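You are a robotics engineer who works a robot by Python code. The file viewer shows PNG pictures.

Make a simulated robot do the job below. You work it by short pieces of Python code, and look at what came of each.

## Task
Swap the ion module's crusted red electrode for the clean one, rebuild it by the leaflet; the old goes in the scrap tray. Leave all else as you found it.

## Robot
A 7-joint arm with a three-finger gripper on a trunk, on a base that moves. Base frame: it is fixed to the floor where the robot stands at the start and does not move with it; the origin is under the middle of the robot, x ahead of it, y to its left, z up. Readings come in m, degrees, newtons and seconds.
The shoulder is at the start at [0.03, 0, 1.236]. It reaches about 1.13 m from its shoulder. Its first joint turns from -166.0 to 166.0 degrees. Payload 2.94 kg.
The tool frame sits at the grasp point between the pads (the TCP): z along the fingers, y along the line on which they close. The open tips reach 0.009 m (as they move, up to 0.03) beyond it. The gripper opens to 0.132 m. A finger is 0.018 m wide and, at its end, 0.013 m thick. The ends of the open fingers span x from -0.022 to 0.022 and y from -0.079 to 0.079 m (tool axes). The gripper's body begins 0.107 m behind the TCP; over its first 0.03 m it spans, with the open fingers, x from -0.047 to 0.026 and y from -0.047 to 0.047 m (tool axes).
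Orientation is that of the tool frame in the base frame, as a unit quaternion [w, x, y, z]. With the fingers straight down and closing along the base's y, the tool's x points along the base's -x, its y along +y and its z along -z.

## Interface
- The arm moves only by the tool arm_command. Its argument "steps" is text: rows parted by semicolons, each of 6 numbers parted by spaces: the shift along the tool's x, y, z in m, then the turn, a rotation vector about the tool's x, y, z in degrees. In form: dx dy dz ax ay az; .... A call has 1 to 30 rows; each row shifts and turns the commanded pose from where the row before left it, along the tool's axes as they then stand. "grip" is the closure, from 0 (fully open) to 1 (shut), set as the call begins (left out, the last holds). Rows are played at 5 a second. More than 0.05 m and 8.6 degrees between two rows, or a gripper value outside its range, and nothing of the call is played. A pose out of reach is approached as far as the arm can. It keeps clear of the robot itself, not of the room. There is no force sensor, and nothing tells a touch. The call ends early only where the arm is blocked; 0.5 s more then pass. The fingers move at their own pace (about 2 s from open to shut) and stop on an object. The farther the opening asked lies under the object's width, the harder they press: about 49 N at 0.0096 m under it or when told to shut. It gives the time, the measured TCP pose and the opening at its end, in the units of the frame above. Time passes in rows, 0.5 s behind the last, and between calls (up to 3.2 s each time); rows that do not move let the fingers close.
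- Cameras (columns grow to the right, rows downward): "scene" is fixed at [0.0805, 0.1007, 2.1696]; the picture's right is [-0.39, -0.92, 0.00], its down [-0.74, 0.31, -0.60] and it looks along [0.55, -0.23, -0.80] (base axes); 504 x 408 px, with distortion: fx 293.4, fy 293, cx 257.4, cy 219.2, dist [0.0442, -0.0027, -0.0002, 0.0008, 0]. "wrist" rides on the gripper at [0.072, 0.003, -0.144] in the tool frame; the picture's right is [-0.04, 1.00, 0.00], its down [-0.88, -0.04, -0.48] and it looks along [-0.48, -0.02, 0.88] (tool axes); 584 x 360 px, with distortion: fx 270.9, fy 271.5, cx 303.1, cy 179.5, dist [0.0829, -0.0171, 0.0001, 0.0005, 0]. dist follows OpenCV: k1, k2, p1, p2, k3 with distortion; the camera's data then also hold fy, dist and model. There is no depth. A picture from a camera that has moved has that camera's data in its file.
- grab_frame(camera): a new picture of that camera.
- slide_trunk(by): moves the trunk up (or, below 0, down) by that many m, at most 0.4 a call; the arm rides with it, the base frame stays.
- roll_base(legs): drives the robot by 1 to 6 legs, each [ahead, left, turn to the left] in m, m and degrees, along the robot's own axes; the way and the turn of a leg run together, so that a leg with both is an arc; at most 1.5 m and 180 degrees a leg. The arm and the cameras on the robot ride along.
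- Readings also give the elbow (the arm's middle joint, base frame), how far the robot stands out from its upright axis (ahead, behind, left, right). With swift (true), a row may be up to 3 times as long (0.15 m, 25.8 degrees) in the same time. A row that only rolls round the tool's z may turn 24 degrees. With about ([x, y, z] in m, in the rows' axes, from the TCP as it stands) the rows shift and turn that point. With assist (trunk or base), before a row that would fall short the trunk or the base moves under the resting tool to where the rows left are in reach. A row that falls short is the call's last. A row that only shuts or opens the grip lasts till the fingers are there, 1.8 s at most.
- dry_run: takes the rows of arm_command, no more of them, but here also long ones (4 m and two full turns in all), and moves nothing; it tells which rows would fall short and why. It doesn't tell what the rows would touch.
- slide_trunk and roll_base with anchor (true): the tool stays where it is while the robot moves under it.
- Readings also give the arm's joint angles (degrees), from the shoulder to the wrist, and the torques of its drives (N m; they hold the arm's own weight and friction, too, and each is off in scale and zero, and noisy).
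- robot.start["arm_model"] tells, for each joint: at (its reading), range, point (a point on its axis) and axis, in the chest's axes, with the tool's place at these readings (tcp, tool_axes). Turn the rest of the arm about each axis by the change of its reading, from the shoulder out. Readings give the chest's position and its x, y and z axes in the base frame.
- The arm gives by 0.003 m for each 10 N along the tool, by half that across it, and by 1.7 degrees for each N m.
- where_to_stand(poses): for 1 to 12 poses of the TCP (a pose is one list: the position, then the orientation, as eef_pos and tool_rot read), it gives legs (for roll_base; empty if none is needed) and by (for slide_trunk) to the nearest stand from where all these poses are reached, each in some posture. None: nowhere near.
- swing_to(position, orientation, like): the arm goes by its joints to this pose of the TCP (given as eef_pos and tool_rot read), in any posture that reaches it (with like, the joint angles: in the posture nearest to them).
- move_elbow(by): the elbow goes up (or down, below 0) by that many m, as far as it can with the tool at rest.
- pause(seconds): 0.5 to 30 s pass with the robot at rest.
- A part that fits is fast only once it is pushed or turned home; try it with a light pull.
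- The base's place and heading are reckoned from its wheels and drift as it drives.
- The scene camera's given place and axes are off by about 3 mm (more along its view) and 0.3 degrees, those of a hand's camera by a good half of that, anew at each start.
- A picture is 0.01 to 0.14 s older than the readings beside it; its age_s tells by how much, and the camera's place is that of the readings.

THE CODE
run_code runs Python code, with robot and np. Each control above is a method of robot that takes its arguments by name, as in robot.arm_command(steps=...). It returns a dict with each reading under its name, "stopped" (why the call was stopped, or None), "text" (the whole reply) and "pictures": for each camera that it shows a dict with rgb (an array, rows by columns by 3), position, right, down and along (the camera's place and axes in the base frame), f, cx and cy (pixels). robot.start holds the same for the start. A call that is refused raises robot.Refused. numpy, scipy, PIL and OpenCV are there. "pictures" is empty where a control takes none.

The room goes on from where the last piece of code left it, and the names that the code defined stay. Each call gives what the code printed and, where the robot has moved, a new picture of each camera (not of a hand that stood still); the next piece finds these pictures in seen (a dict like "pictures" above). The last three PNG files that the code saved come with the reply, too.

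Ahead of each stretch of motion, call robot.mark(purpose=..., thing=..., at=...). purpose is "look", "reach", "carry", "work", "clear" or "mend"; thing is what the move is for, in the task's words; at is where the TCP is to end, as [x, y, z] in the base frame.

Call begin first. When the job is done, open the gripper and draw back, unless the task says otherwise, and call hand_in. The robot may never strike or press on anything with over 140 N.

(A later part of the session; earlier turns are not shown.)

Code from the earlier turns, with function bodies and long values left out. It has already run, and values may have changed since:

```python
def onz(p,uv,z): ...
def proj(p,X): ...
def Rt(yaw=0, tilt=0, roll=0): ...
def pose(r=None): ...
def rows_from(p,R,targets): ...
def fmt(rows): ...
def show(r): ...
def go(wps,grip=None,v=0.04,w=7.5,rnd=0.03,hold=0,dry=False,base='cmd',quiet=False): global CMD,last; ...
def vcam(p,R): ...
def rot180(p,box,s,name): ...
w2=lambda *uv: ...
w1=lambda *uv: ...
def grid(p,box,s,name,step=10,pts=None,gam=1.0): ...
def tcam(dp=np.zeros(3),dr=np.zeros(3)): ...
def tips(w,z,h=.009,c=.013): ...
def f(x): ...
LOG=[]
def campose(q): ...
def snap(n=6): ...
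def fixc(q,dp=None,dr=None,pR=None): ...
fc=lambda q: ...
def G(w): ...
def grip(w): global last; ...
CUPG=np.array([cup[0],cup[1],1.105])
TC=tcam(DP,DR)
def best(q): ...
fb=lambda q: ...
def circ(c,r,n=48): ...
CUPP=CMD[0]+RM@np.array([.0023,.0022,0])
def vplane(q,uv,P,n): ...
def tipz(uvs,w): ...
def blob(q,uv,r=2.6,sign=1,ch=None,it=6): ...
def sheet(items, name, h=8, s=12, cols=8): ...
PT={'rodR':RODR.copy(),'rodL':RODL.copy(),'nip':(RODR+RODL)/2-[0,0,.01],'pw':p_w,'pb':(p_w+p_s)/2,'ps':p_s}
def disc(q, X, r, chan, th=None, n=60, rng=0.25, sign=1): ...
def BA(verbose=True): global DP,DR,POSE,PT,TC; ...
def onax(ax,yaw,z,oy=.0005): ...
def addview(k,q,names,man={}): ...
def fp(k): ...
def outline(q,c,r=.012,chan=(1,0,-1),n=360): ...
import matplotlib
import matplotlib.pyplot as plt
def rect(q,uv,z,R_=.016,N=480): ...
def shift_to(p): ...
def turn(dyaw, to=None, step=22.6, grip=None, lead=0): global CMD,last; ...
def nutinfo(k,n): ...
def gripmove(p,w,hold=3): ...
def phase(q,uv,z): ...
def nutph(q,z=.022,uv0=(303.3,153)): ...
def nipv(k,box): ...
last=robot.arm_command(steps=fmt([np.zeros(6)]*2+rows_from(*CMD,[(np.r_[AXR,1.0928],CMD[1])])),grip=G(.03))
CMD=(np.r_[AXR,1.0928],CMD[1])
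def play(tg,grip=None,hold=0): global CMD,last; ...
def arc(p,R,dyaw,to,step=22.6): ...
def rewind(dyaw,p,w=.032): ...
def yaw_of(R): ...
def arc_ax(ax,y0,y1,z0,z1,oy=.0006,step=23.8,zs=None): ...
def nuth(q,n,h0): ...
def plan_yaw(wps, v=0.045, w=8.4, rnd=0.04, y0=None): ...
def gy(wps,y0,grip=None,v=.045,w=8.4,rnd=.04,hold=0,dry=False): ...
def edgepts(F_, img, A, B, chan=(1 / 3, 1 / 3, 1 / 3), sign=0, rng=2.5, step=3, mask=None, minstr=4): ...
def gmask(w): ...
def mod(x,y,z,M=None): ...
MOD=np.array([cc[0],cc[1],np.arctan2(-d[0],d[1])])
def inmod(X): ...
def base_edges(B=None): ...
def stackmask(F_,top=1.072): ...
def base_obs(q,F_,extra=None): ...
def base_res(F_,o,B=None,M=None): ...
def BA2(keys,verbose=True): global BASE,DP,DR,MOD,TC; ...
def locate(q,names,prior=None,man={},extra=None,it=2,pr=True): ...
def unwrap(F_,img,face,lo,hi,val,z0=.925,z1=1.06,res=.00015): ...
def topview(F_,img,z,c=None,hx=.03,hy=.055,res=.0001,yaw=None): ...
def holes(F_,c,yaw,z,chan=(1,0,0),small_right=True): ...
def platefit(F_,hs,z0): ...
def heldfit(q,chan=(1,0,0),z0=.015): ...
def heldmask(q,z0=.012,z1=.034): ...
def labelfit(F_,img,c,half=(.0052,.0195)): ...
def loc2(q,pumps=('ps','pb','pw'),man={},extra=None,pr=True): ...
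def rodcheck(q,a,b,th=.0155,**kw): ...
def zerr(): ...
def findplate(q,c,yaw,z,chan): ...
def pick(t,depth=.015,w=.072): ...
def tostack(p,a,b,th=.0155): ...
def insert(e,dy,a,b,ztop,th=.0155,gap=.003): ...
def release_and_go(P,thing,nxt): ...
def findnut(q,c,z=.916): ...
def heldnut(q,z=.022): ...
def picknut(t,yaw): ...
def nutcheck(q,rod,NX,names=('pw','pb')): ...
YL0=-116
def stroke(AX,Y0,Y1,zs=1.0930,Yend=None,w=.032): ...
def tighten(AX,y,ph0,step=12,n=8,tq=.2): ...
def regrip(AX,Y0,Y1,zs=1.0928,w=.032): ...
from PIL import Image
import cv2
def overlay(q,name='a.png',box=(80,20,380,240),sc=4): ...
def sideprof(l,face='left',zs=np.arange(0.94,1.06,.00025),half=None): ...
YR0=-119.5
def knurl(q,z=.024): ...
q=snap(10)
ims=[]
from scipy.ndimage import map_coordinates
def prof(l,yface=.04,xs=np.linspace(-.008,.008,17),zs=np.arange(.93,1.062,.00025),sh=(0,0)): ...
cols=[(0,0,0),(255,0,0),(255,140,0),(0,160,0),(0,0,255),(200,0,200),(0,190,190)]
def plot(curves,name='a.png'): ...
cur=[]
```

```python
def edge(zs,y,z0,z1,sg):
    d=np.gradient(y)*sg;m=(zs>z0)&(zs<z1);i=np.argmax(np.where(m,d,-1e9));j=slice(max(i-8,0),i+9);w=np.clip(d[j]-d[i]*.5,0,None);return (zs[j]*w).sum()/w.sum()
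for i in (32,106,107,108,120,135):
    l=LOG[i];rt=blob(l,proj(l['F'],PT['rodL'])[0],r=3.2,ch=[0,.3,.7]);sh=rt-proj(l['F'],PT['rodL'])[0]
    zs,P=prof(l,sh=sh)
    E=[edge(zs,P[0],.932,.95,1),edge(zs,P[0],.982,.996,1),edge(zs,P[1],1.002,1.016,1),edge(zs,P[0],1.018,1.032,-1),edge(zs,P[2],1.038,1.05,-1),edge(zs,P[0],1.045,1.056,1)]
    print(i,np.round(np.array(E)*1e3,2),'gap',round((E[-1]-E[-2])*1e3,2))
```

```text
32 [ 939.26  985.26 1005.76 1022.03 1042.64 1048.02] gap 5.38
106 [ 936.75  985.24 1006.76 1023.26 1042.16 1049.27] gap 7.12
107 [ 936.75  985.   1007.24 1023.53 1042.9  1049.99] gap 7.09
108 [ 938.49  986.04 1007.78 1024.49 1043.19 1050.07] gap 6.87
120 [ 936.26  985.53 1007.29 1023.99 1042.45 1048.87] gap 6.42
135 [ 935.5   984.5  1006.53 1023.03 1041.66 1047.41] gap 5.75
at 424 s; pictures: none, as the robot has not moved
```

```python
robot.mark(purpose="mend",thing="left brass nut",at=[0.7202,0.361,1.0915])
p=CMD[0].copy();AXL=PT['rodL'][:2]+np.array([.0034,-.0006])
e_=onax(AXL,YL0,1.108,.0006)[0]
go([(np.r_[p[:2],1.116],Rt(-113),.015),(np.r_[e_[:2],1.116],Rt(YL0),.025),(e_,Rt(YL0),.01)],rnd=.008,hold=1,grip=G(.038))
def rodtool(q,n,names):
    locate(q,names);p,R=q['true'];r_=R.T@(PT[n]-p);print('  rod in tool',r_*1e3);return r_
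q=snap(4);r_=rodtool(q,'rodL',['rodL','rodR'])
grid(q,(223,70,383,220),6,'a.png',pts=proj(q['F'],[PT['rodL'],PT['rodR']]))
```

```text
t 425.3 pos [0.7171, 0.3623, 1.1045] w 0.038 stop None J [-46.9, 26.3, 23.4, 71.0, -0.3, 58.9, 167.1] tq [0.31, -23.13, -21.62, -11.6, 0.07, 0.08, -0.03]
 err mm [-5.9  1.6 -3.5] deg [-0.29 -0.18  0.27]
 snap 162 camTCP [0.7185 0.3607 1.1033] -cmd [-4.5 -0.  -4.7] rot [-0.07 -0.23  0.09]
  true [0.7187 0.3619 1.1041] -cmd [-4.3  1.2 -3.9] [-0.13 -0.06  0.3 ] {'rodL': [-0.3, 0.1], 'rodR': [0.8, -0.3]} 18 0.06
  rod in tool [-0.1309  1.6123 33.3692]
at 425 s; pictures: scene, wrist, a.png
```

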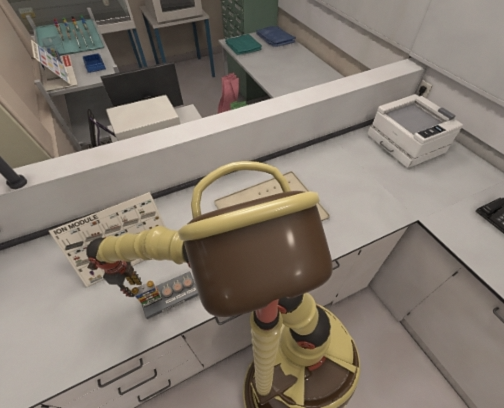

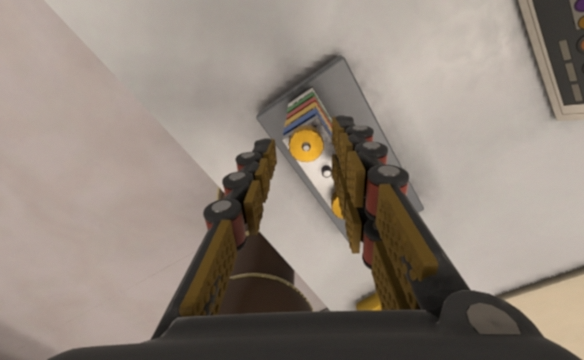

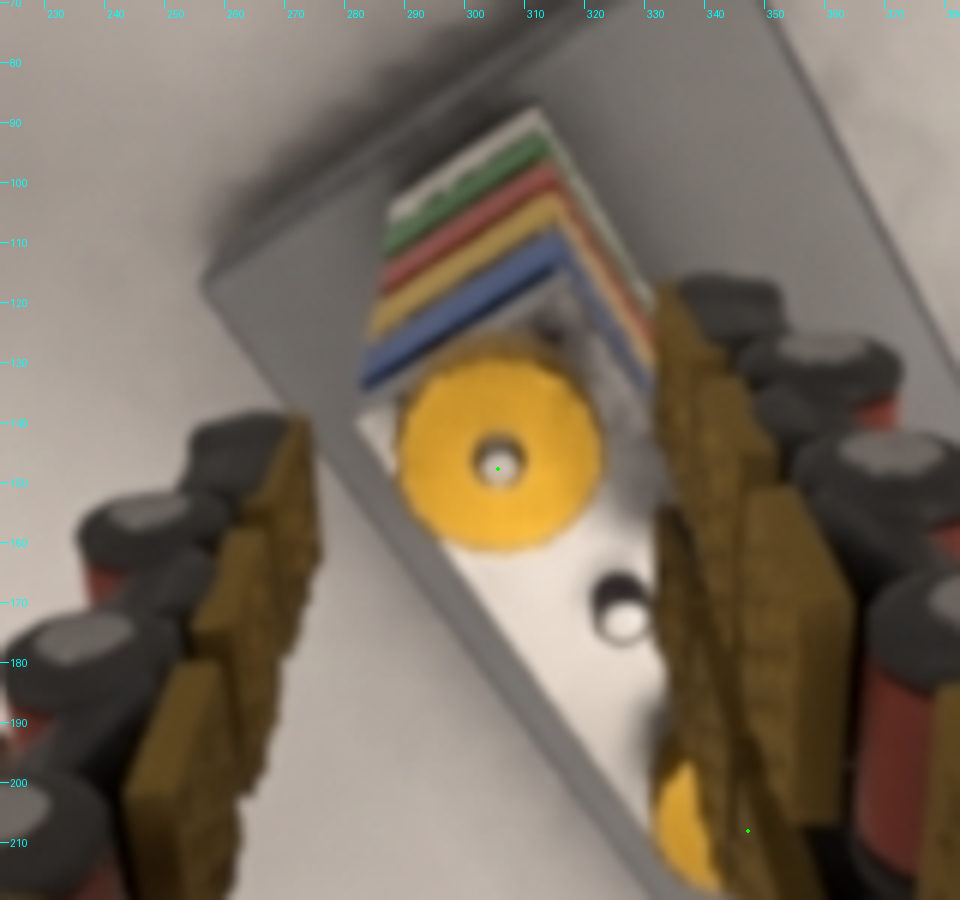

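```python
R_=Rt(YL0);AXL=AXL+(R_@np.array([0,.0011,0]))[:2]
zg=1.108-(1.1041-1.0920)
play([onax(AXL,YL0,z,.0006) for z in (1.104,1.100,1.0972,zg)]);grip(0)
q=snap(3);nutph(q,.025,(304,154));ph0=knurl(q,.025)
play([onax(AXL,YL0+12,zg,.0006)]+arc_ax(AXL,YL0+12,122,zg,zg+.0006))
q=snap(3);nutph(q,.025,(304,154));locate(q,[])
grid(q,(243,100,363,210),7,'a.png')
```

```text
t 426.4 pos [0.7184, 0.3611, 1.0918] w 0.038 stop None J [-46.7, 26.7, 24.0, 71.3, -0.2, 57.5, 166.9] tq [-0.45, -23.69, -21.06, -11.21, -0.16, 0.0, 0.02]
 err mm [-5.6  0.9 -4.1] deg [ 0.02 -0.26  0.27]
t 427.8 pos [0.7185, 0.3614, 1.0918] w 0.0231 stop None J [-46.7, 26.8, 23.9, 71.2, -0.1, 57.6, 166.9] tq [0.53, -23.04, -21.19, -11.53, -0.05, 0.31, -0.15]
 snap 163 camTCP [0.7192 0.3604 1.0913] -cmd [-4.8  0.1 -4.6] rot [-0.05 -0.11  0.19]
  nut [303.9308 152.5875] r 11.85 tool [-0.1384  0.4853 25.    ] rodtop-nut px [0.2833 2.0787] phase (np.float64(18.7), np.float64(6.0))
t 430.6 pos [0.7189, 0.3619, 1.093] w 0.0231 stop None J [-46.5, 26.8, 23.9, 71.2, 0.5, 57.4, -71.0] tq [2.91, -23.23, -21.57, -11.56, -1.86, 0.24, -0.59]
 err mm [-6.2  1.6 -3.5] deg [ 0.57  0.08 -0.67]
 snap 164 camTCP [0.7197 0.3605 1.0935] -cmd [-5.4  0.2 -3. ] rot [ 0.51  0.22 -0.55]
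  nut [303.0724 150.6961] r 11.73 tool [ 1.2349 -0.024  25.    ] rodtop-nut px [0.1998 1.9411] phase (np.float64(16.2), np.float64(7.1))
  true [0.7196 0.3615 1.0925] -cmd [-5.5  1.2 -4. ] [ 0.49  0.15 -0.46] {} 48 0.13
at 431 s; pictures: scene, wrist, a.png
```

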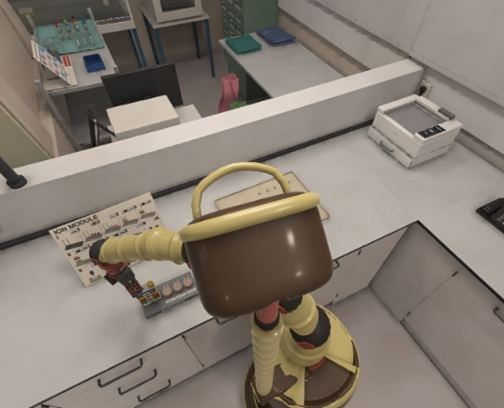

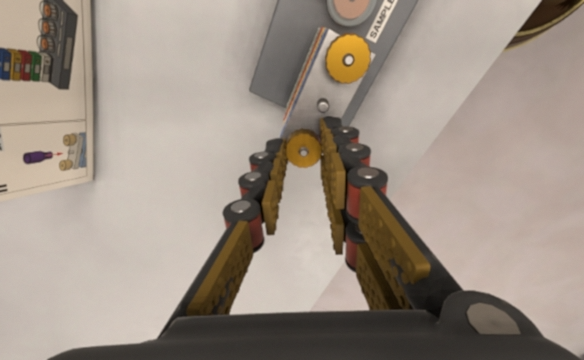

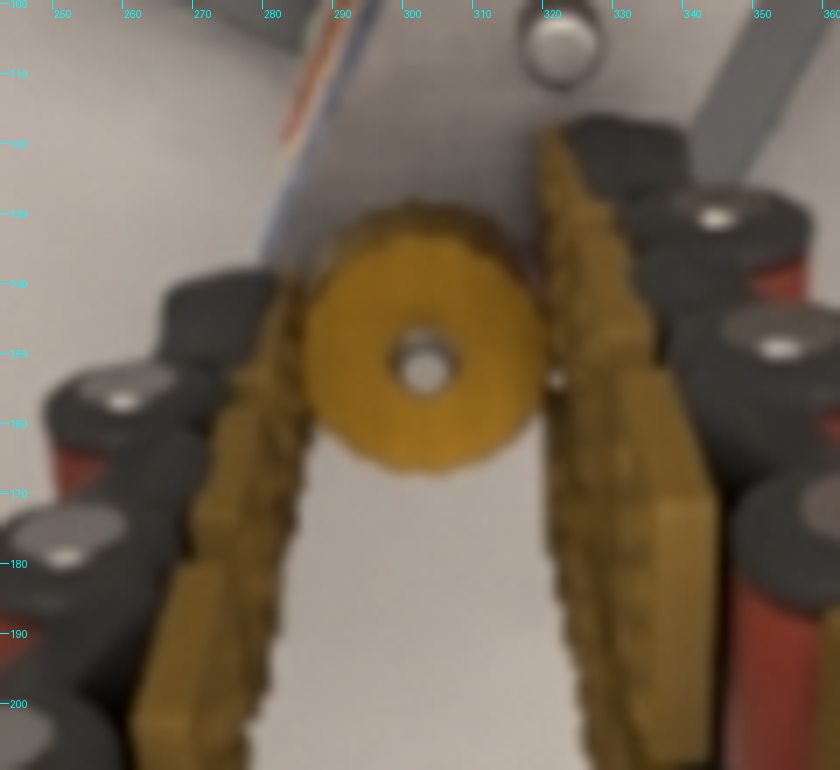

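```python
def hop(A,B,ya,yb,za,zb,ztop,n=None):
    # lift off one nut, cross to the other while rolling, come down to zb
    n=max(int(np.ceil(abs(yb-ya)/23.5)),4) if n is None else n
    tg=[onax(A,ya,za+(ztop-za)*f,.0006) for f in (.45,.9)]
    for i in range(n):
        f=(i+1)/n;s=f*f*(3-2*f)
        tg.append(onax(A+(B-A)*s,ya+(yb-ya)*f,ztop+.002*np.sin(np.pi*f),.0006))
    tg.append(onax(B,yb,zb,.0006));return tg
AXR=PT['rodR'][:2]+np.array([.0042,-.0010])
tg=hop(AXL,AXR,122,YR0,CMD[0][2],1.108,1.114)
print(robot.dry_run(steps=fmt(rows_from(*CMD,tg)))['text']);print(fmt(rows_from(*CMD,tg)))
```

```text
every row is in reach
0.00000 0.00000 -0.00788 0.000 0.000 0.000; 0.00000 0.00000 -0.00788 0.000 0.000 0.000; 0.00146 0.00069 -0.00231 0.000 0.000 21.955; 0.00403 0.00041 -0.00052 0.000 0.000 21.955; 0.00571 -0.00158 -0.00043 0.000 0.000 21.955; 0.00576 -0.00435 -0.00031 0.000 0.000 21.955; 0.00412 -0.00680 -0.00016 0.000 0.000 21.955; 0.00131 -0.00803 0.00000 0.000 0.000 21.955; -0.00172 -0.00759 0.00016 0.000 0.000 21.955; -0.00395 -0.00565 0.00031 0.000 0.000 21.955; -0.00463 -0.00297 0.00043 0.000 0.000 21.955; -0.00354 -0.00061 0.00052 0.000 0.000 21.955; -0.00114 0.00034 0.00056 0.000 0.000 21.955; 0.00000 0.00000 0.00600 0.000 0.000 0.000
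at 431 s; pictures: scene, wrist
```

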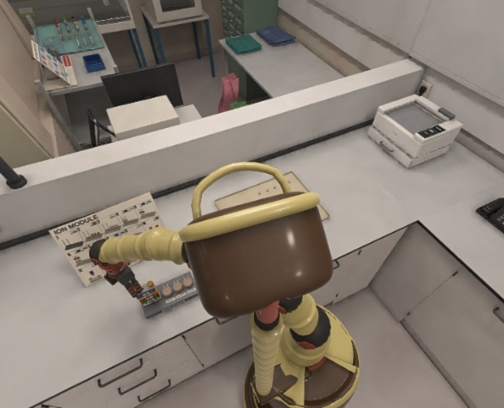

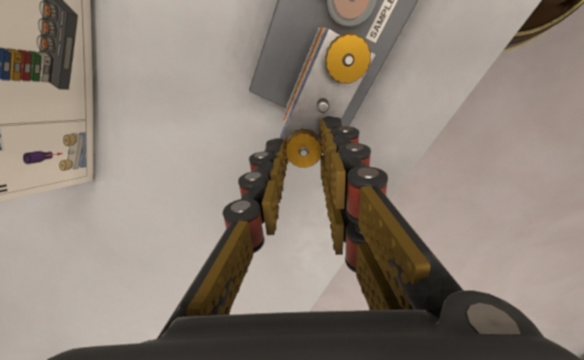

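```python
robot.mark(purpose="mend",thing="right brass nut",at=[0.7251,0.3012,1.088])
grip(.030)
q0=snap(6);nutph(q0,.025,(304,153))
def play2(tg,grip=None,hold=0):
    global last,CMD
    try: play(tg,grip=grip,hold=hold)
    except robot.Refused as ex:
        print('refused:',str(ex)[:200])
        kw={} if grip is None else {'grip':float(grip)}
        last=robot.arm_command(steps=fmt(rows_from(*CMD,tg)+[np.zeros(6)]*hold),swift=True,**kw);CMD=tg[-1];show(last)
        if last['stopped']:print(last['text'])
play2(tg,grip=G(.038),hold=1)
q=snap(4);r_=rodtool(q,'rodR',['rodL','rodR'])
grid(q,(203,30,383,200),6,'a.png',pts=proj(q['F'],[PT['rodL'],PT['rodR']]))
```

```text
t 431.6 pos [0.7195, 0.3625, 1.0918] w 0.0306 stop None J [-46.7, 26.8, 23.9, 71.2, -0.1, 57.4, -71.1] tq [0.26, -23.6, -21.1, -11.12, -0.13, 0.12, 0.0]
 snap 165 camTCP [0.7206 0.3607 1.0923] -cmd [-4.4  0.4 -4.2] rot [ 0.37 -0.29 -0.02]
  nut [304.3533 152.0052] r 11.81 tool [ 0.2648  0.7842 25.    ] rodtop-nut px [0.2033 2.0388] phase (np.float64(16.8), np.float64(6.0))
refused: row 3 steps farther than a row can; nothing moved
t 434.7 pos [0.7233, 0.3032, 1.1058] w 0.0384 stop None J [-43.0, 20.2, 26.0, 77.9, 0.1, 55.7, 166.5] tq [-0.09, -22.02, -20.43, -11.03, -0.17, 0.06, -0.07]
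 snap 166 camTCP [0.7248 0.3016 1.105 ] -cmd [-4.   1.1 -3. ] rot [-0.15  0.12  0.24]
  true [0.7246 0.302  1.1042] -cmd [-4.2  1.4 -3.8] [0.1  0.16 0.22] {'rodL': [0.1, 0.1], 'rodR': [-0.0, -0.1]} 54 0.16
  rod in tool [-0.3868  0.9161 33.4534]
at 435 s; pictures: scene, wrist, a.png
```

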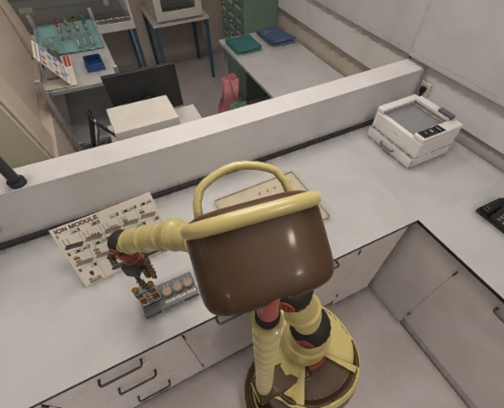

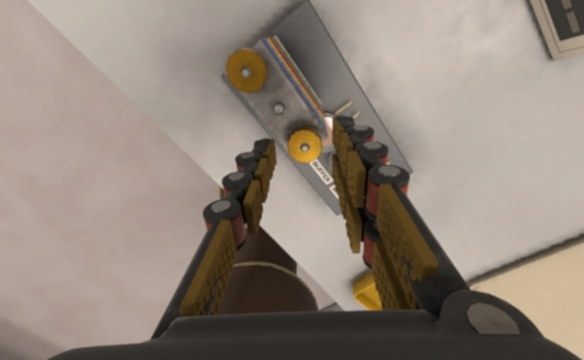

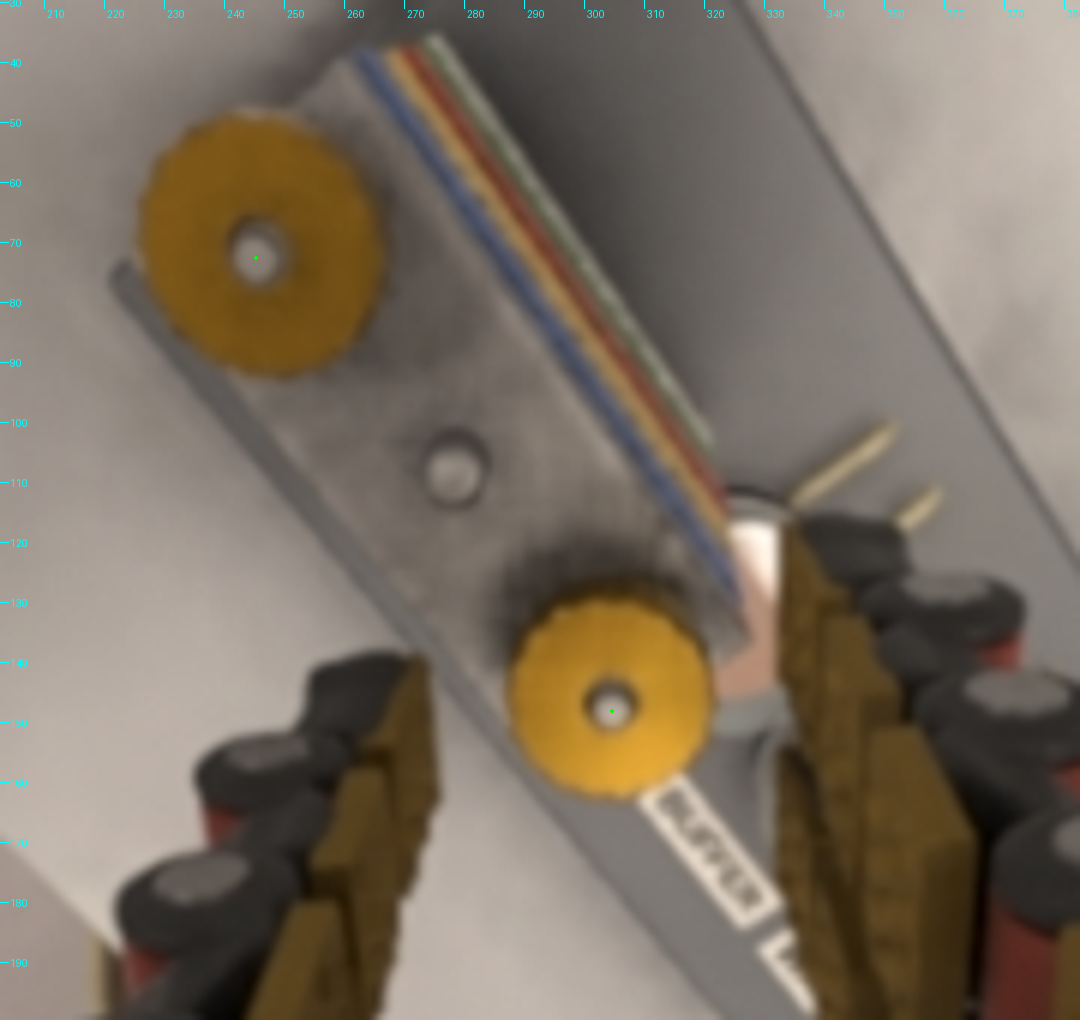

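```python
def heights(l):
    F_=l['F'];out=[]
    for n in ('rodL','rodR'):
        uv,r_,X=disc(F_,PT[n]+[0,0,-.003],.012,[1,0,-1],rng=.2)
        rt=blob(l,proj(F_,PT[n])[0],r=3.2,ch=[0,.3,.7])
        pm=proj(F_,PT[n])[0]-proj(F_,PT[n]-[0,0,.001])[0]
        print('  ',n,'rod-nut',(rt-uv).round(2),'per mm',pm.round(2),'h',round(np.dot(rt-uv,pm)/np.dot(pm,pm),2))
heights(q);locate(LOG[7],['rodL','rodR']);heights(LOG[7])
R_=Rt(YR0);AXR=AXR+(R_@np.array([r_[0],r_[1]-.0006,0]))[:2]
zg=1.108-(1.1045-1.0880)
play([onax(AXR,YR0,z,.0006) for z in (1.103,1.098,1.094,zg)]);grip(0)
q=snap(3);nutph(q,.020,(304,156));ph0=knurl(q,.020)
yR=YR0
for st in (14,14,14,14):
    yR+=st;play([onax(AXR,yR,zg,.0006)]);q=snap(2);print('   yaw',yR,'tq7',last['joint torques'][6],'slip',round((knurl(q,.020)-ph0+10)%20-10,1))
grid(q,(243,100,363,210),7,'a.png')
```

```text
rodL rod-nut [-0.99  1.1 ] per mm [-0.31  0.23] h 3.75
   rodR rod-nut [0.34 1.75] per mm [0.   0.54] h 3.23
  true [0.7239 0.3    1.1277] -cmd [-0.7 -1.  -0.3] [ 0.19 -0.09  0.08] {'rodL': [0.0, 0.0], 'rodR': [0.1, 0.1]} 70 0.14
   rodL rod-nut [-0.86  0.45] per mm [-0.24  0.15] h 3.37
   rodR rod-nut [0.02 1.22] per mm [0.   0.43] h 2.84
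t 435.9 pos [0.7244, 0.301, 1.0865] w 0.0384 stop None J [-42.9, 20.9, 26.8, 78.2, 0.1, 54.0, 166.3] tq [0.21, -21.69, -20.63, -11.0, 0.0, 0.09, -0.03]
 err mm [-4.5  1.  -5. ] deg [-0.06  0.1   0.43]
t 437.0 pos [0.7243, 0.3011, 1.0865] w 0.0233 stop None J [-42.9, 20.6, 26.9, 78.4, 0.2, 53.5, 166.3] tq [-1.91, -21.53, -20.71, -11.39, 0.51, 0.36, 0.0]
 snap 167 camTCP [0.7246 0.3008 1.0865] -cmd [-4.3  0.8 -5. ] rot [ 0.27 -0.02  0.37]
  nut [303.4578 154.9996] r 12.13 tool [ 0.2948  0.1895 20.    ] rodtop-nut px [0.1831 1.8895] phase (np.float64(13.0), np.float64(5.4))
t 437.6 pos [0.7245, 0.3025, 1.0881] w 0.0233 stop None J [-43.0, 20.7, 26.9, 78.3, 0.0, 53.7, 152.8] tq [-0.49, -22.11, -21.01, -11.26, 0.4, 0.37, -0.13]
 err mm [-4.3  2.6 -3.4] deg [ 0.    0.   -0.19]
 snap 168 camTCP [0.7241 0.3007 1.0867] -cmd [-4.8  0.8 -4.8] rot [ 0.06 -0.1   0.02]
   yaw -105.5 tq7 -0.13 slip -5.7
t 438.2 pos [0.7242, 0.3023, 1.0881] w 0.0233 stop None J [-43.0, 20.7, 26.9, 78.3, 0.0, 53.7, 138.9] tq [0.93, -21.6, -20.58, -11.01, -0.3, 0.51, -0.34]
 err mm [-4.6  2.5 -3.4] deg [ 0.16 -0.16 -0.28]
 snap 169 camTCP [0.7249 0.2997 1.0864] -cmd [-4.  -0.1 -5.1] rot [ 0.06 -0.17 -0.16]
   yaw -91.5 tq7 -0.34 slip 9.1
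t 439.0 pos [0.7237, 0.3018, 1.087] w 0.0233 stop None J [-42.9, 20.6, 26.9, 78.4, 0.0, 53.7, 124.9] tq [-1.34, -22.71, -20.97, -10.95, 0.41, 0.49, -0.21]
 err mm [-5.1  2.2 -4.5] deg [-0.09  0.07 -0.25]
 snap 170 camTCP [0.7249 0.2997 1.0863] -cmd [-3.9  0.1 -5.2] rot [-0.01 -0.03 -0.11]
   yaw -77.5 tq7 -0.21 slip 2.3
t 439.6 pos [0.7251, 0.2995, 1.0883] w 0.0236 stop None J [-42.9, 20.6, 26.9, 78.4, 0.0, 53.5, 111.4] tq [-3.43, -22.07, -20.34, -10.67, 0.57, 0.57, -0.65]
 err mm [-3.8  0.  -3.2] deg [ 0.26 -0.02 -0.77]
 snap 171 camTCP [0.7239 0.2984 1.0871] -cmd [-4.9 -1.  -4.4] rot [ 0.23 -0.19 -0.68]
   yaw -63.5 tq7 -0.65 slip -5.4
at 440 s; pictures: scene, wrist, a.png
```

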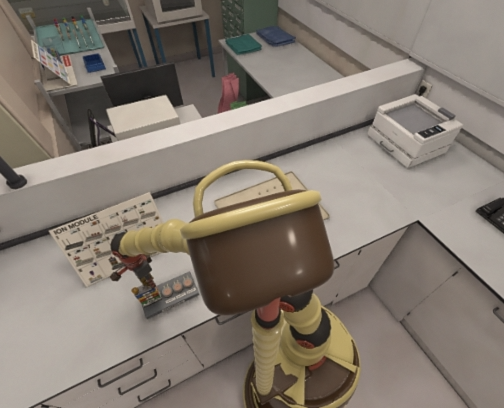

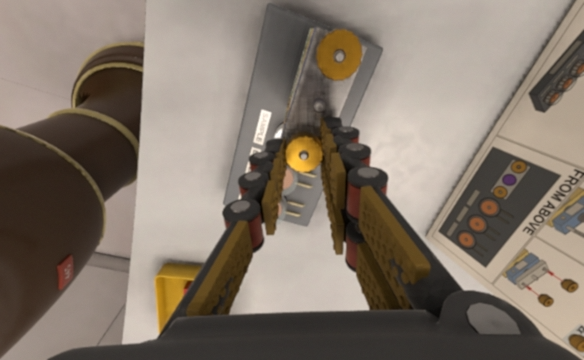

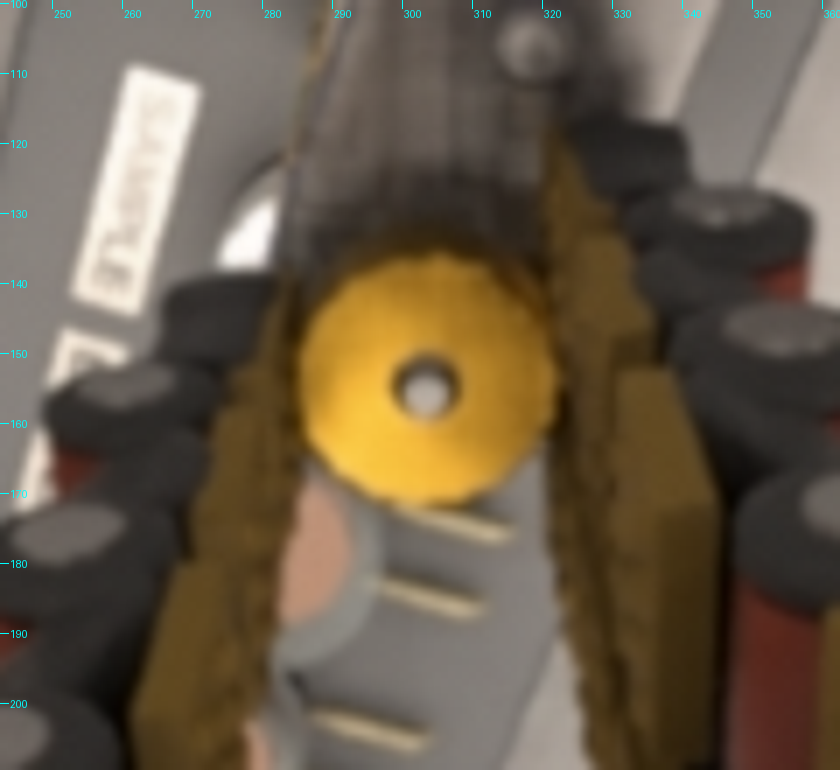

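```python
def off(l,n):
    F_=l['F']
    uv,r_,X=disc(F_,PT[n]+[0,0,-.003],.012,[1,0,-1],rng=.2)
    rt=blob(l,proj(F_,PT[n])[0],r=3.2,ch=[0,.3,.7])
    c=proj(F_,PT[n])[0]
    J=np.array([proj(F_,PT[n]+d)[0]-c for d in np.eye(3)*.001]).T
    return uv-rt,J,r_
def solve(ids,n):
    A=[];b=[]
    for i in ids:
        l=LOG[i]
        if 'F' not in l: locate(l,[],pr=False)
        o,J,r_=off(l,n);A.append(J);b.append(o)
    A=np.vstack(A);b=np.hstack(b);x=np.linalg.lstsq(A,b,rcond=None)[0]
    print(n,ids,'nut-rod mm',x.round(2),'res',(A@x-b).round(2),'sd/px',np.sqrt(np.diag(np.linalg.inv(A.T@A))).round(1))
for i in (0,1,2,3,7,8): locate(LOG[i],['rodL','rodR'],pr=False)
locate(LOG[165],['rodL','rodR']);locate(LOG[162],['rodL'])
ims=[np.clip(LOG[i]['rgb'],0,255).astype('uint8')[20:230,200:410] for i in (0,1,7,162,165,166)]
Image.fromarray(np.vstack([np.hstack(ims[:3]),np.hstack(ims[3:])])).resize((1260,840),Image.BICUBIC).save('a.png')
for n in ('rodL','rodR'):
    for ids in ((0,7),(0,7,8),(165,166),(161,165)):
        try: solve(ids,n)
        except Exception as ex: print(ex)
solve((161,162),'rodL');solve((165,162),'rodL')
```

```text
true [0.7208 0.3616 1.0923] -cmd [-4.3  1.4 -4.2] [ 0.14 -0.18  0.02] {'rodL': [-0.0, 0.1], 'rodR': [-0.1, -0.0]} 41 0.41
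  true [0.7185 0.3621 1.1045] -cmd [-4.5  1.4 -3.5] [-0.15 -0.12  0.15] {'rodL': [0.0, -0.0]} 19 0.1
rodL (0, 7) nut-rod mm [ 0.19  0.64 -0.88] res [-1.63  0.29 -0.99 -0.77] sd/px [0.5 0.5 2. ]
rodL (0, 7, 8) nut-rod mm [ 0.36  0.26 -1.16] res [-2.17  0.37 -0.37 -0.41 -0.77 -0.52] sd/px [0.4 0.3 1.6]
rodL (165, 166) nut-rod mm [ 0.05  0.17 -3.57] res [ 0.03  0.02  0.03 -0.02] sd/px [0.7 0.5 2.3]
rodL (161, 165) nut-rod mm [-0.08  0.42 -4.26] res [ 0.01 -0.01  0.01  0.01] sd/px [0.6 0.5 2.1]
rodR (0, 7) nut-rod mm [-0.06 -0.12 -3.13] res [ 0.04 -0.01  0.03  0.03] sd/px [0.6 0.7 2.1]
rodR (0, 7, 8) nut-rod mm [-0.1  -0.07 -3.11] res [ 0.1  -0.05 -0.05  0.01  0.11  0.05] sd/px [0.4 0.6 1.6]
rodR (165, 166) nut-rod mm [-0.11  0.26 -2.81] res [ 0.  0.  0. -0.] sd/px [0.6 0.5 2.5]
rodR (161, 165) nut-rod mm [-0.01  0.25 -2.07] res [ 0.06 -0.03  0.05  0.03] sd/px [0.6 0.5 2.1]
rodL (161, 162) nut-rod mm [ 0.25  0.47 -2.27] res [-0.11  0.07  0.14 -0.09] sd/px [0.7 0.5 2.6]
rodL (165, 162) nut-rod mm [ 0.04  0.08 -3.34] res [ 0.11  0.06  0.11 -0.07] sd/px [0.5 0.5 1.4]
at 440 s; pictures: a.png
```

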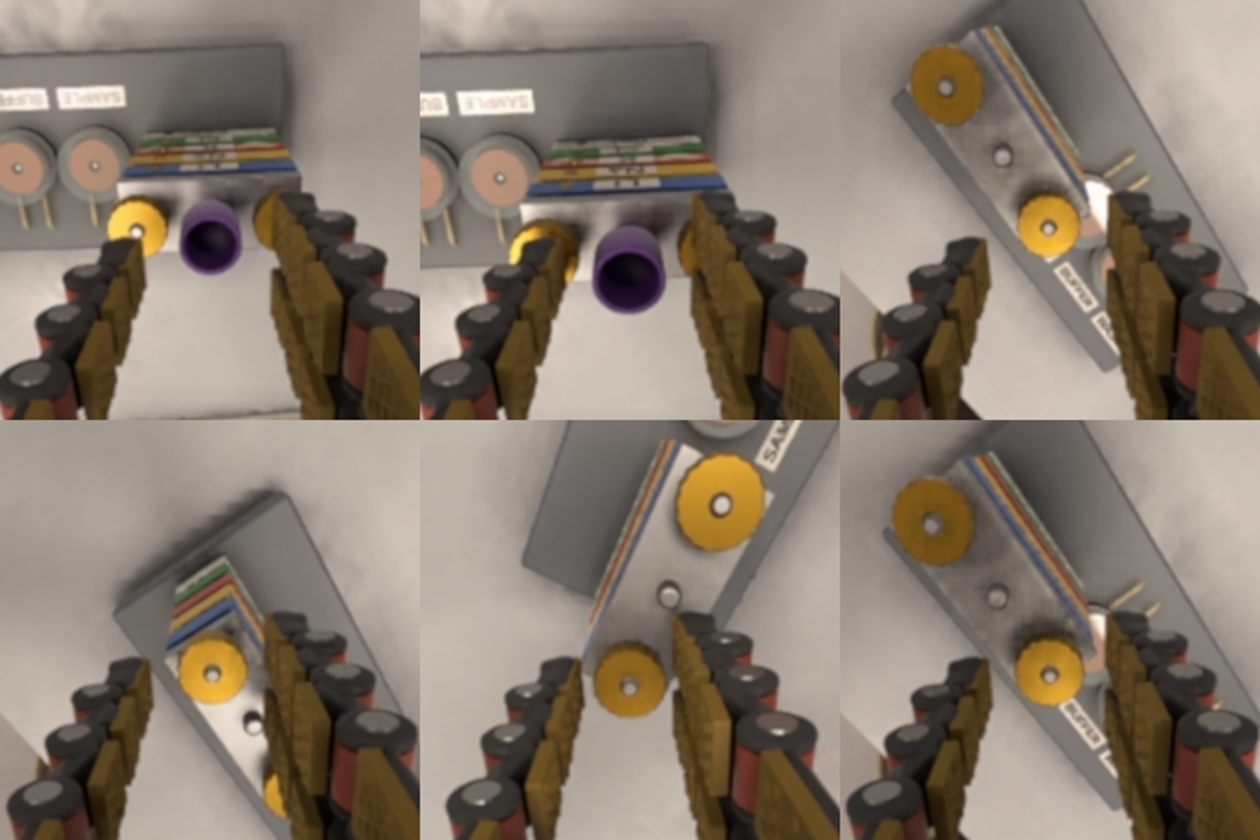

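```python
robot.mark(purpose="clear",thing="right brass nut",at=[0.7251,0.3012,1.12])
grip(.04)
robot.mark(purpose="reach",thing="purple cup",at=[1.029,-0.170,0.953])
p=CMD[0].copy();print(CUPP,CUPG,LOG[6]['pose'][0],campose(LOG[6])[0])
H=np.array([1.0281,-0.170,0.982])
gy([(np.r_[p[:2],1.132],yR+2,.02),(np.r_[.80,.19,1.125],yR+25),(H+[-.015,.025,.04],2),(H,4.9,.02)],yR,rnd=.03,hold=1,grip=G(.042))
q=snap(4)
def cuprim(l,c,z):
    Fq=fb(l);Fq.pop('pose',None);p,R=best(l)
    uv,r_,X=disc(Fq,[c[0],c[1],z],.0115,[.3,-1,.8],rng=.25);print('  cup rim',uv,X,round(r_*2e3,1),'in tool',R.T@(X-p)*1e3);return X,R.T@(X-p),uv
X6=cuprim(LOG[6],(1.029,-.170),.9397)
X,t,uv=cuprim(q,(1.029,-.170),.9397)
grid(q,(243,90,363,210),7,'a.png',pts=[uv])
```

```text
t 440.6 pos [0.7237, 0.3002, 1.089] w 0.0403 stop None J [-42.9, 20.6, 26.9, 78.4, 0.0, 53.6, 110.4] tq [0.05, -21.37, -20.48, -10.95, 0.07, 0.19, -0.09]
[ 1.0281 -0.17    0.9535] [0.7217 0.331  1.105 ] [ 1.0286 -0.1696  0.9545] [ 1.0289 -0.1709  0.9544]
t 445.3 pos [1.025, -0.1658, 0.9793] w 0.0413 stop None J [4.2, 41.6, 23.7, 60.8, 0.3, 53.2, -5.4] tq [0.12, -26.34, -21.84, -11.1, -0.07, 0.12, -0.02]
 err mm [-3.1  4.2 -2.7] deg [ 0.12 -0.22  0.37]
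 snap 172 camTCP [ 1.0261 -0.1672  0.9787] -cmd [-2.   2.8 -3.3] rot [ 0.13 -0.32  0.39]
  cup rim [304.5702 159.5653] [ 1.0289 -0.1692  0.9397] 23.8 in tool [-0.4172  0.8607 14.3453]
  cup rim [299.3471 148.6594] [ 1.0305 -0.1706  0.9397] 24.6 in tool [-3.4956 -2.9515 40.6005]
at 445 s; pictures: scene, wrist, a.png
```

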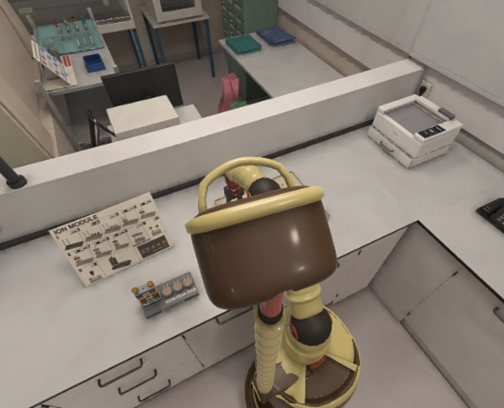

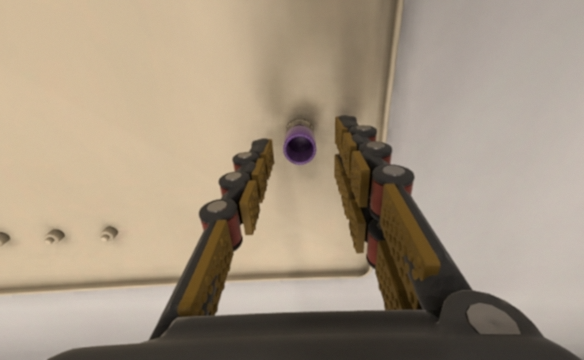

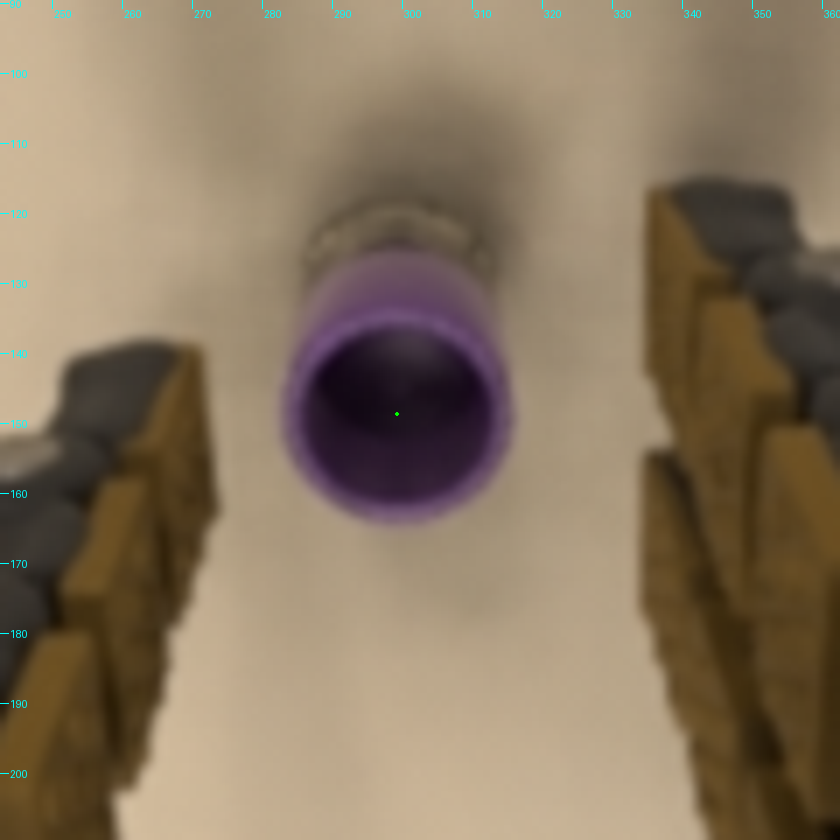

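```python
def cupin(l,z,uv0):
    o=dict(TC);o['rgb']=l['rgb'];o.pop('pose',None)
    uv,r_,X=disc(o,onz(TC,uv0,z),.0098,[.4,.3,.4],sign=-1,rng=.2);print('  cup mouth',uv,X*1e3,round(r_*2e3,2));return X
a=cupin(LOG[6],.0147,(304.6,159.8));cupin(LOG[2],.0135,(304.6,159.8));cupin(LOG[3],.0135,(304.6,159.8))
b=cupin(q,.0393,(299.3,149))
R_=Rt(4.9);d=np.array([b[0]-0,b[1]-.0007,b[2]-.0142]);print(d)
p=CMD[0]+R_@d
go([(p+[0,0,.012],R_,.015),(p,R_,.008)],rnd=.004);grip(.016)
q=snap(4);c=cupin(q,.0142,(304.6,159.8))
grid(q,(243,100,363,220),7,'a.png')
```

```text
cup mouth [304.6867 159.8829] [-0.7996  0.9194 14.7   ] 19.48
  cup mouth [304.1452 161.7903] [-1.5543  0.5404 13.5   ] 21.14
  cup mouth [304.1143 161.7731] [-1.5415  0.5215 13.5   ] 21.15
  cup mouth [299.2751 149.2678] [-3.4351 -2.9829 39.3   ] 19.57
[-0.0034 -0.0037  0.0251]
t 446.4 pos [1.0296, -0.1694, 0.9534] w 0.0413 stop None J [4.5, 44.1, 23.9, 59.4, 0.2, 52.0, -5.6] tq [-0.3, -26.61, -22.19, -10.91, 0.06, 0.3, 0.0]
 err mm [-2.2  4.  -3.5] deg [ 0.   -0.11  0.49]
t 447.3 pos [1.0295, -0.1694, 0.9534] w 0.0218 stop None J [4.5, 44.2, 23.9, 59.4, 0.2, 52.1, -5.6] tq [0.14, -26.56, -21.79, -10.7, 0.07, 0.19, -0.01]
 snap 173 camTCP [ 1.0307 -0.1703  0.9533] -cmd [-1.2  3.1 -3.6] rot [ 0.11 -0.12  0.41]
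  cup mouth [304.4768 159.8692] [-0.5582  0.7951 14.2   ] 19.67
at 447 s; pictures: scene, wrist, a.png
```

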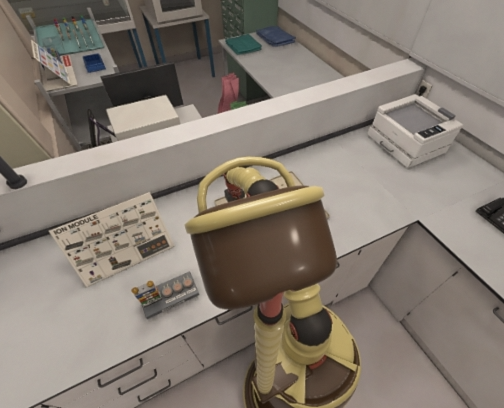

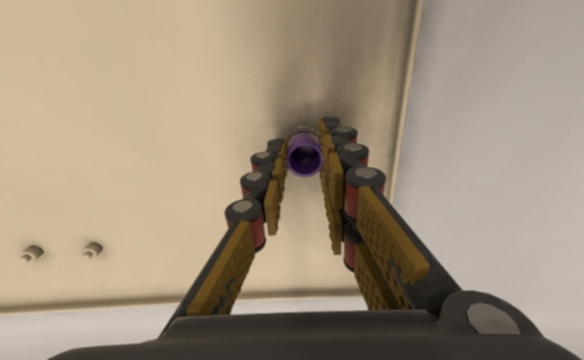

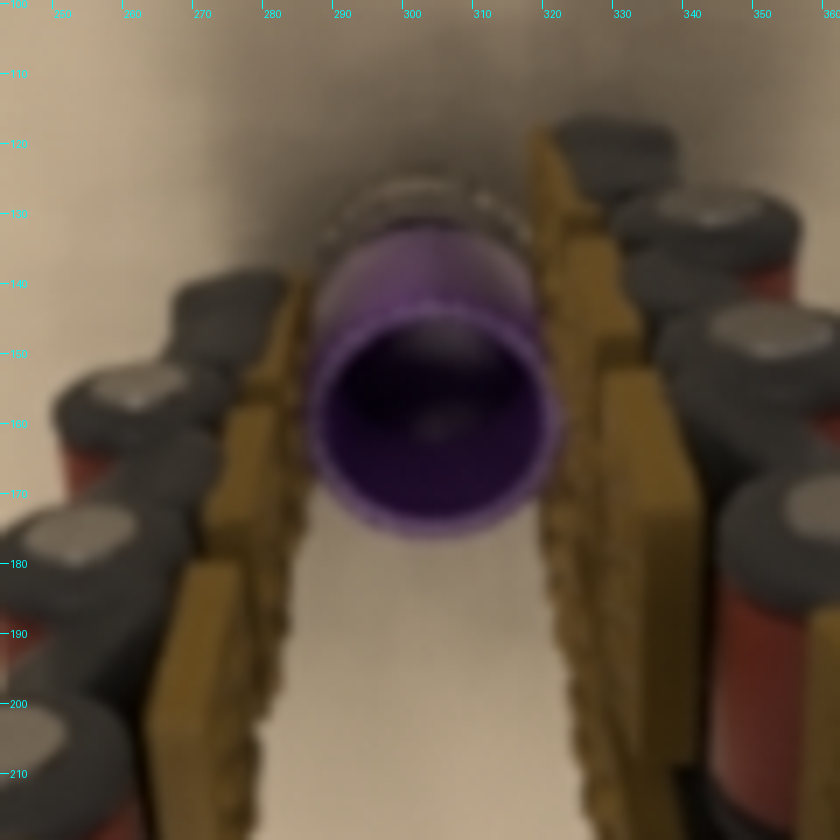

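```python
for i in (2,3): locate(LOG[i],['pw','pb'])
robot.mark(purpose="carry",thing="purple cup",at=[0.7227,0.3311,1.105])
p=CMD[0].copy();RC=Rt(4.5)
T=np.array([.7227+.0036,.3311-.0007-.0012,1.136])
go([(p+[0,0,.05],R_,.015),(np.r_[.90,.04,1.12],RC),(T+[.012,-.04,.022],RC),(T+[0,0,.012],RC,.025),(T,RC,.01)],rnd=.025,hold=1)
q=snap(5);c=cupin(q,.0138,(304.6,159.8));locate(q,['pw','pb'])
p,R=q['true'];print('axis in tool',R.T@(np.r_[MOD[:2],1.061]-p)*1e3)
ims=[np.array(Image.fromarray(np.clip(l['rgb'],0,255).astype('uint8')[85:185,255:355]).resize((750,750),Image.BICUBIC)) for l in (LOG[3],q)]
Image.fromarray(np.hstack(ims)).save('a.png')
```

```text
true [0.7214 0.3306 1.1053] -cmd [-0.3 -0.4  0.3] [-0.08 -0.21 -0.  ] {'pw': [0.0, -0.2], 'pb': [0.0, 0.0]} 31 0.1
  true [0.7217 0.3312 1.1397] -cmd [-0.   0.2 -0.3] [-0.17 -0.2   0.01] {'pw': [-0.0, -0.1], 'pb': [-0.0, -0.0]} 36 0.29
t 452.0 pos [0.7196, 0.3313, 1.1315] w 0.0218 stop None J [-45.0, 22.0, 23.6, 74.2, 0.0, 60.0, 44.4] tq [0.11, -21.82, -21.22, -11.53, 0.06, 0.1, -0.07]
 err mm [-6.7  2.1 -4.5] deg [-0.    0.11  0.31]
 snap 174 camTCP [0.7211 0.3301 1.131 ] -cmd [-5.2  0.9 -5. ] rot [-0.01  0.08  0.31]
  cup mouth [304.2988 161.5748] [-1.5477  0.6385 13.8   ] 21.4
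  true [0.7209 0.3312 1.133 ] -cmd [-5.4  2.  -3. ] [0.05 0.14 0.26] {'pw': [0.1, 0.2], 'pb': [-0.1, -0.2]} 34 0.33
axis in tool [-1.9437 -0.2798 72.0132]
at 452 s; pictures: scene, wrist, a.png
```

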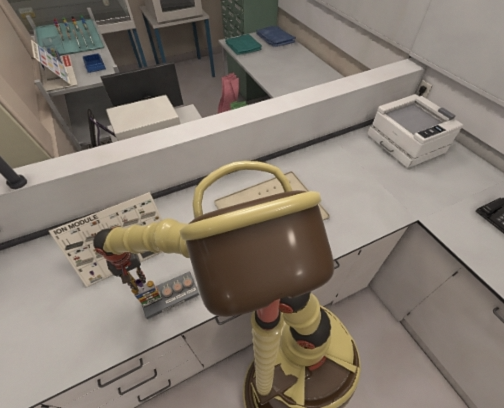

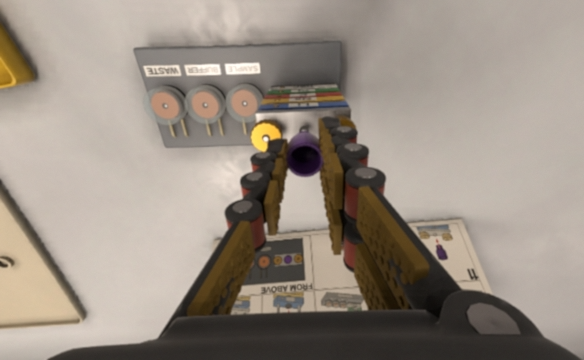

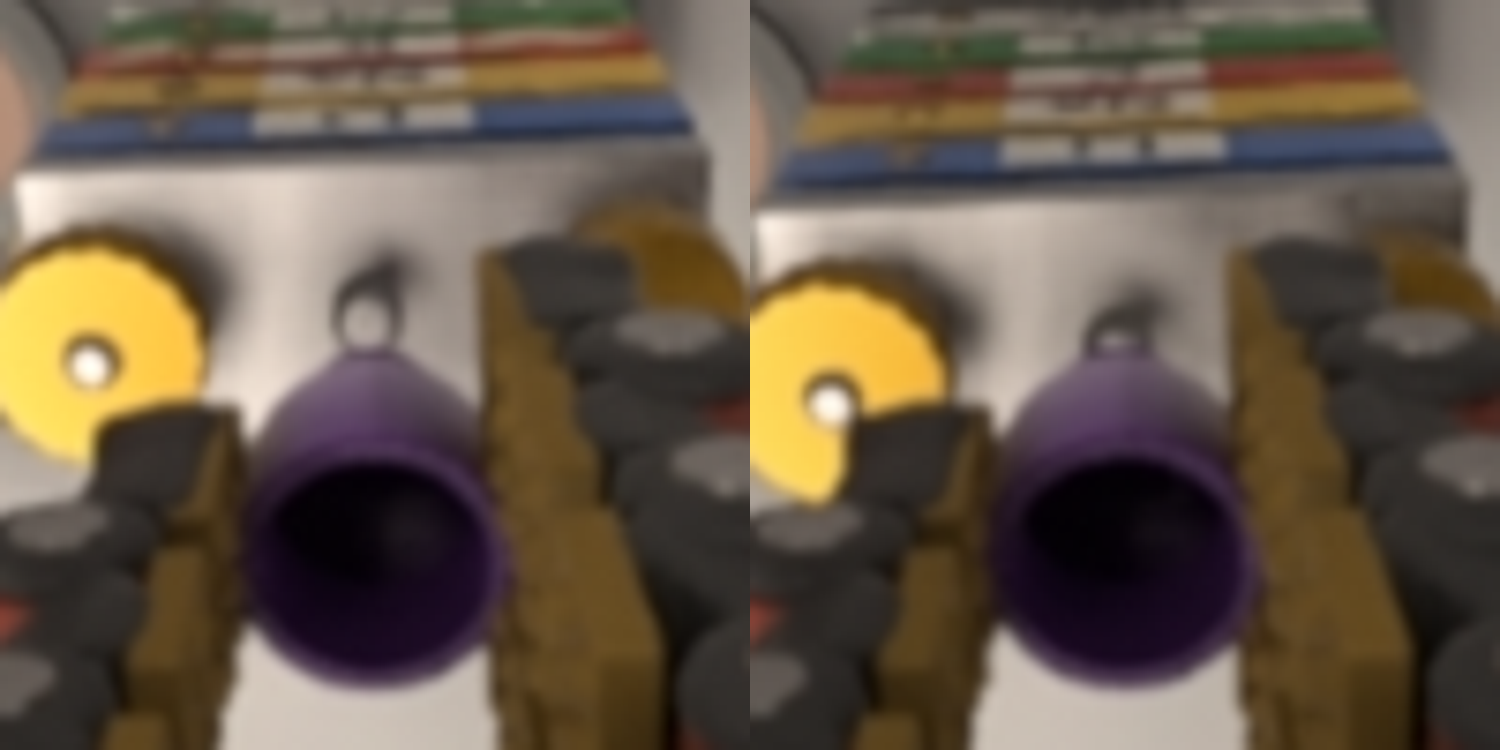

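```python
def nip(l):
    F_=l['F'];uv,r_,X=disc(F_,np.r_[MOD[:2],1.061],.0033,[.33,.33,.33],rng=.35);return X,r_
for i in (7,8,161,165,166):
    l=LOG[i];locate(l,['rodL','rodR'],pr=False);X,r_=nip(l);print(i,(X[:2]-MOD[:2])*1e3,round(r_*2e3,1))
def axtool(l,z=1.057,c=None):
    p,R=l['true'];return R.T@(np.r_[MOD[:2] if c is None else c,z]-p)*1e3
locate(LOG[2],['pw','pb']);print(axtool(LOG[2]))
locate(LOG[3],['pw','pb','rodR']);print(axtool(LOG[3]))
locate(q,['pw','pb','rodR']);print(axtool(q))
```

```text
7 [0.1865 0.0745] 5.3
8 [0.1936 0.1762] 5.4
161 [0.3263 0.542 ] 5.2
165 [0.1274 0.0238] 5.7
166 [0.2936 0.4189] 5.5
  true [0.7214 0.3306 1.1053] -cmd [-0.3 -0.4  0.3] [-0.08 -0.21 -0.  ] {'pw': [0.0, -0.2], 'pb': [0.0, 0.0]} 31 0.1
[-1.1183  0.5431 48.2648]
  true [0.7216 0.3311 1.1397] -cmd [-0.1  0.1 -0.3] [-0.16 -0.22  0.02] {'pw': [-0.0, -0.1], 'pb': [0.0, -0.0], 'rodR': [-0.0, -0.0]} 35 0.3
[-0.7807  0.1888 82.6717]
  true [0.7202 0.331  1.1327] -cmd [-6.1  1.8 -3.3] [0.05 0.01 0.34] {'pw': [0.1, 0.3], 'pb': [-0.1, -0.1], 'rodR': [-0.0, -0.2]} 34 0.34
[-2.4656 -0.1961 75.734 ]
at 452 s; pictures: none, as the robot has not moved
```

```python
p=CMD[0]+RC@np.array([-.0012,-.0006,0]);p[2]=1.120
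go([(p+[0,0,.005],RC,.007),(p,RC,.004)],rnd=.002,hold=1)
q=snap(5);locate(q,['pw','pb']);print(axtool(q))
ims=[np.array(Image.fromarray(np.clip(l['rgb'],0,255).astype('uint8')[85:185,245:365]).resize((720,600),Image.BICUBIC)) for l in (LOG[2],q)]
Image.fromarray(np.hstack(ims)).save('a.png')
```

```text
t 453.5 pos [0.7217, 0.3303, 1.1168] w 0.0218 stop None J [-44.8, 22.6, 24.3, 74.4, 0.0, 58.4, 44.2] tq [0.79, -22.42, -20.65, -11.37, 0.13, 0.07, -0.07]
 err mm [-5.8  1.6 -3.2] deg [-0.    0.11  0.31]
 snap 175 camTCP [0.7229 0.3279 1.1153] -cmd [-4.6 -0.8 -4.7] rot [-0.1   0.15  0.3 ]
  true [0.7229 0.3301 1.1164] -cmd [-4.7  1.4 -3.6] [0.02 0.15 0.27] {'pw': [0.1, 0.2], 'pb': [-0.1, -0.3]} 34 0.24
[-0.0195  1.039  59.3716]
at 454 s; pictures: scene, wrist, a.png
```

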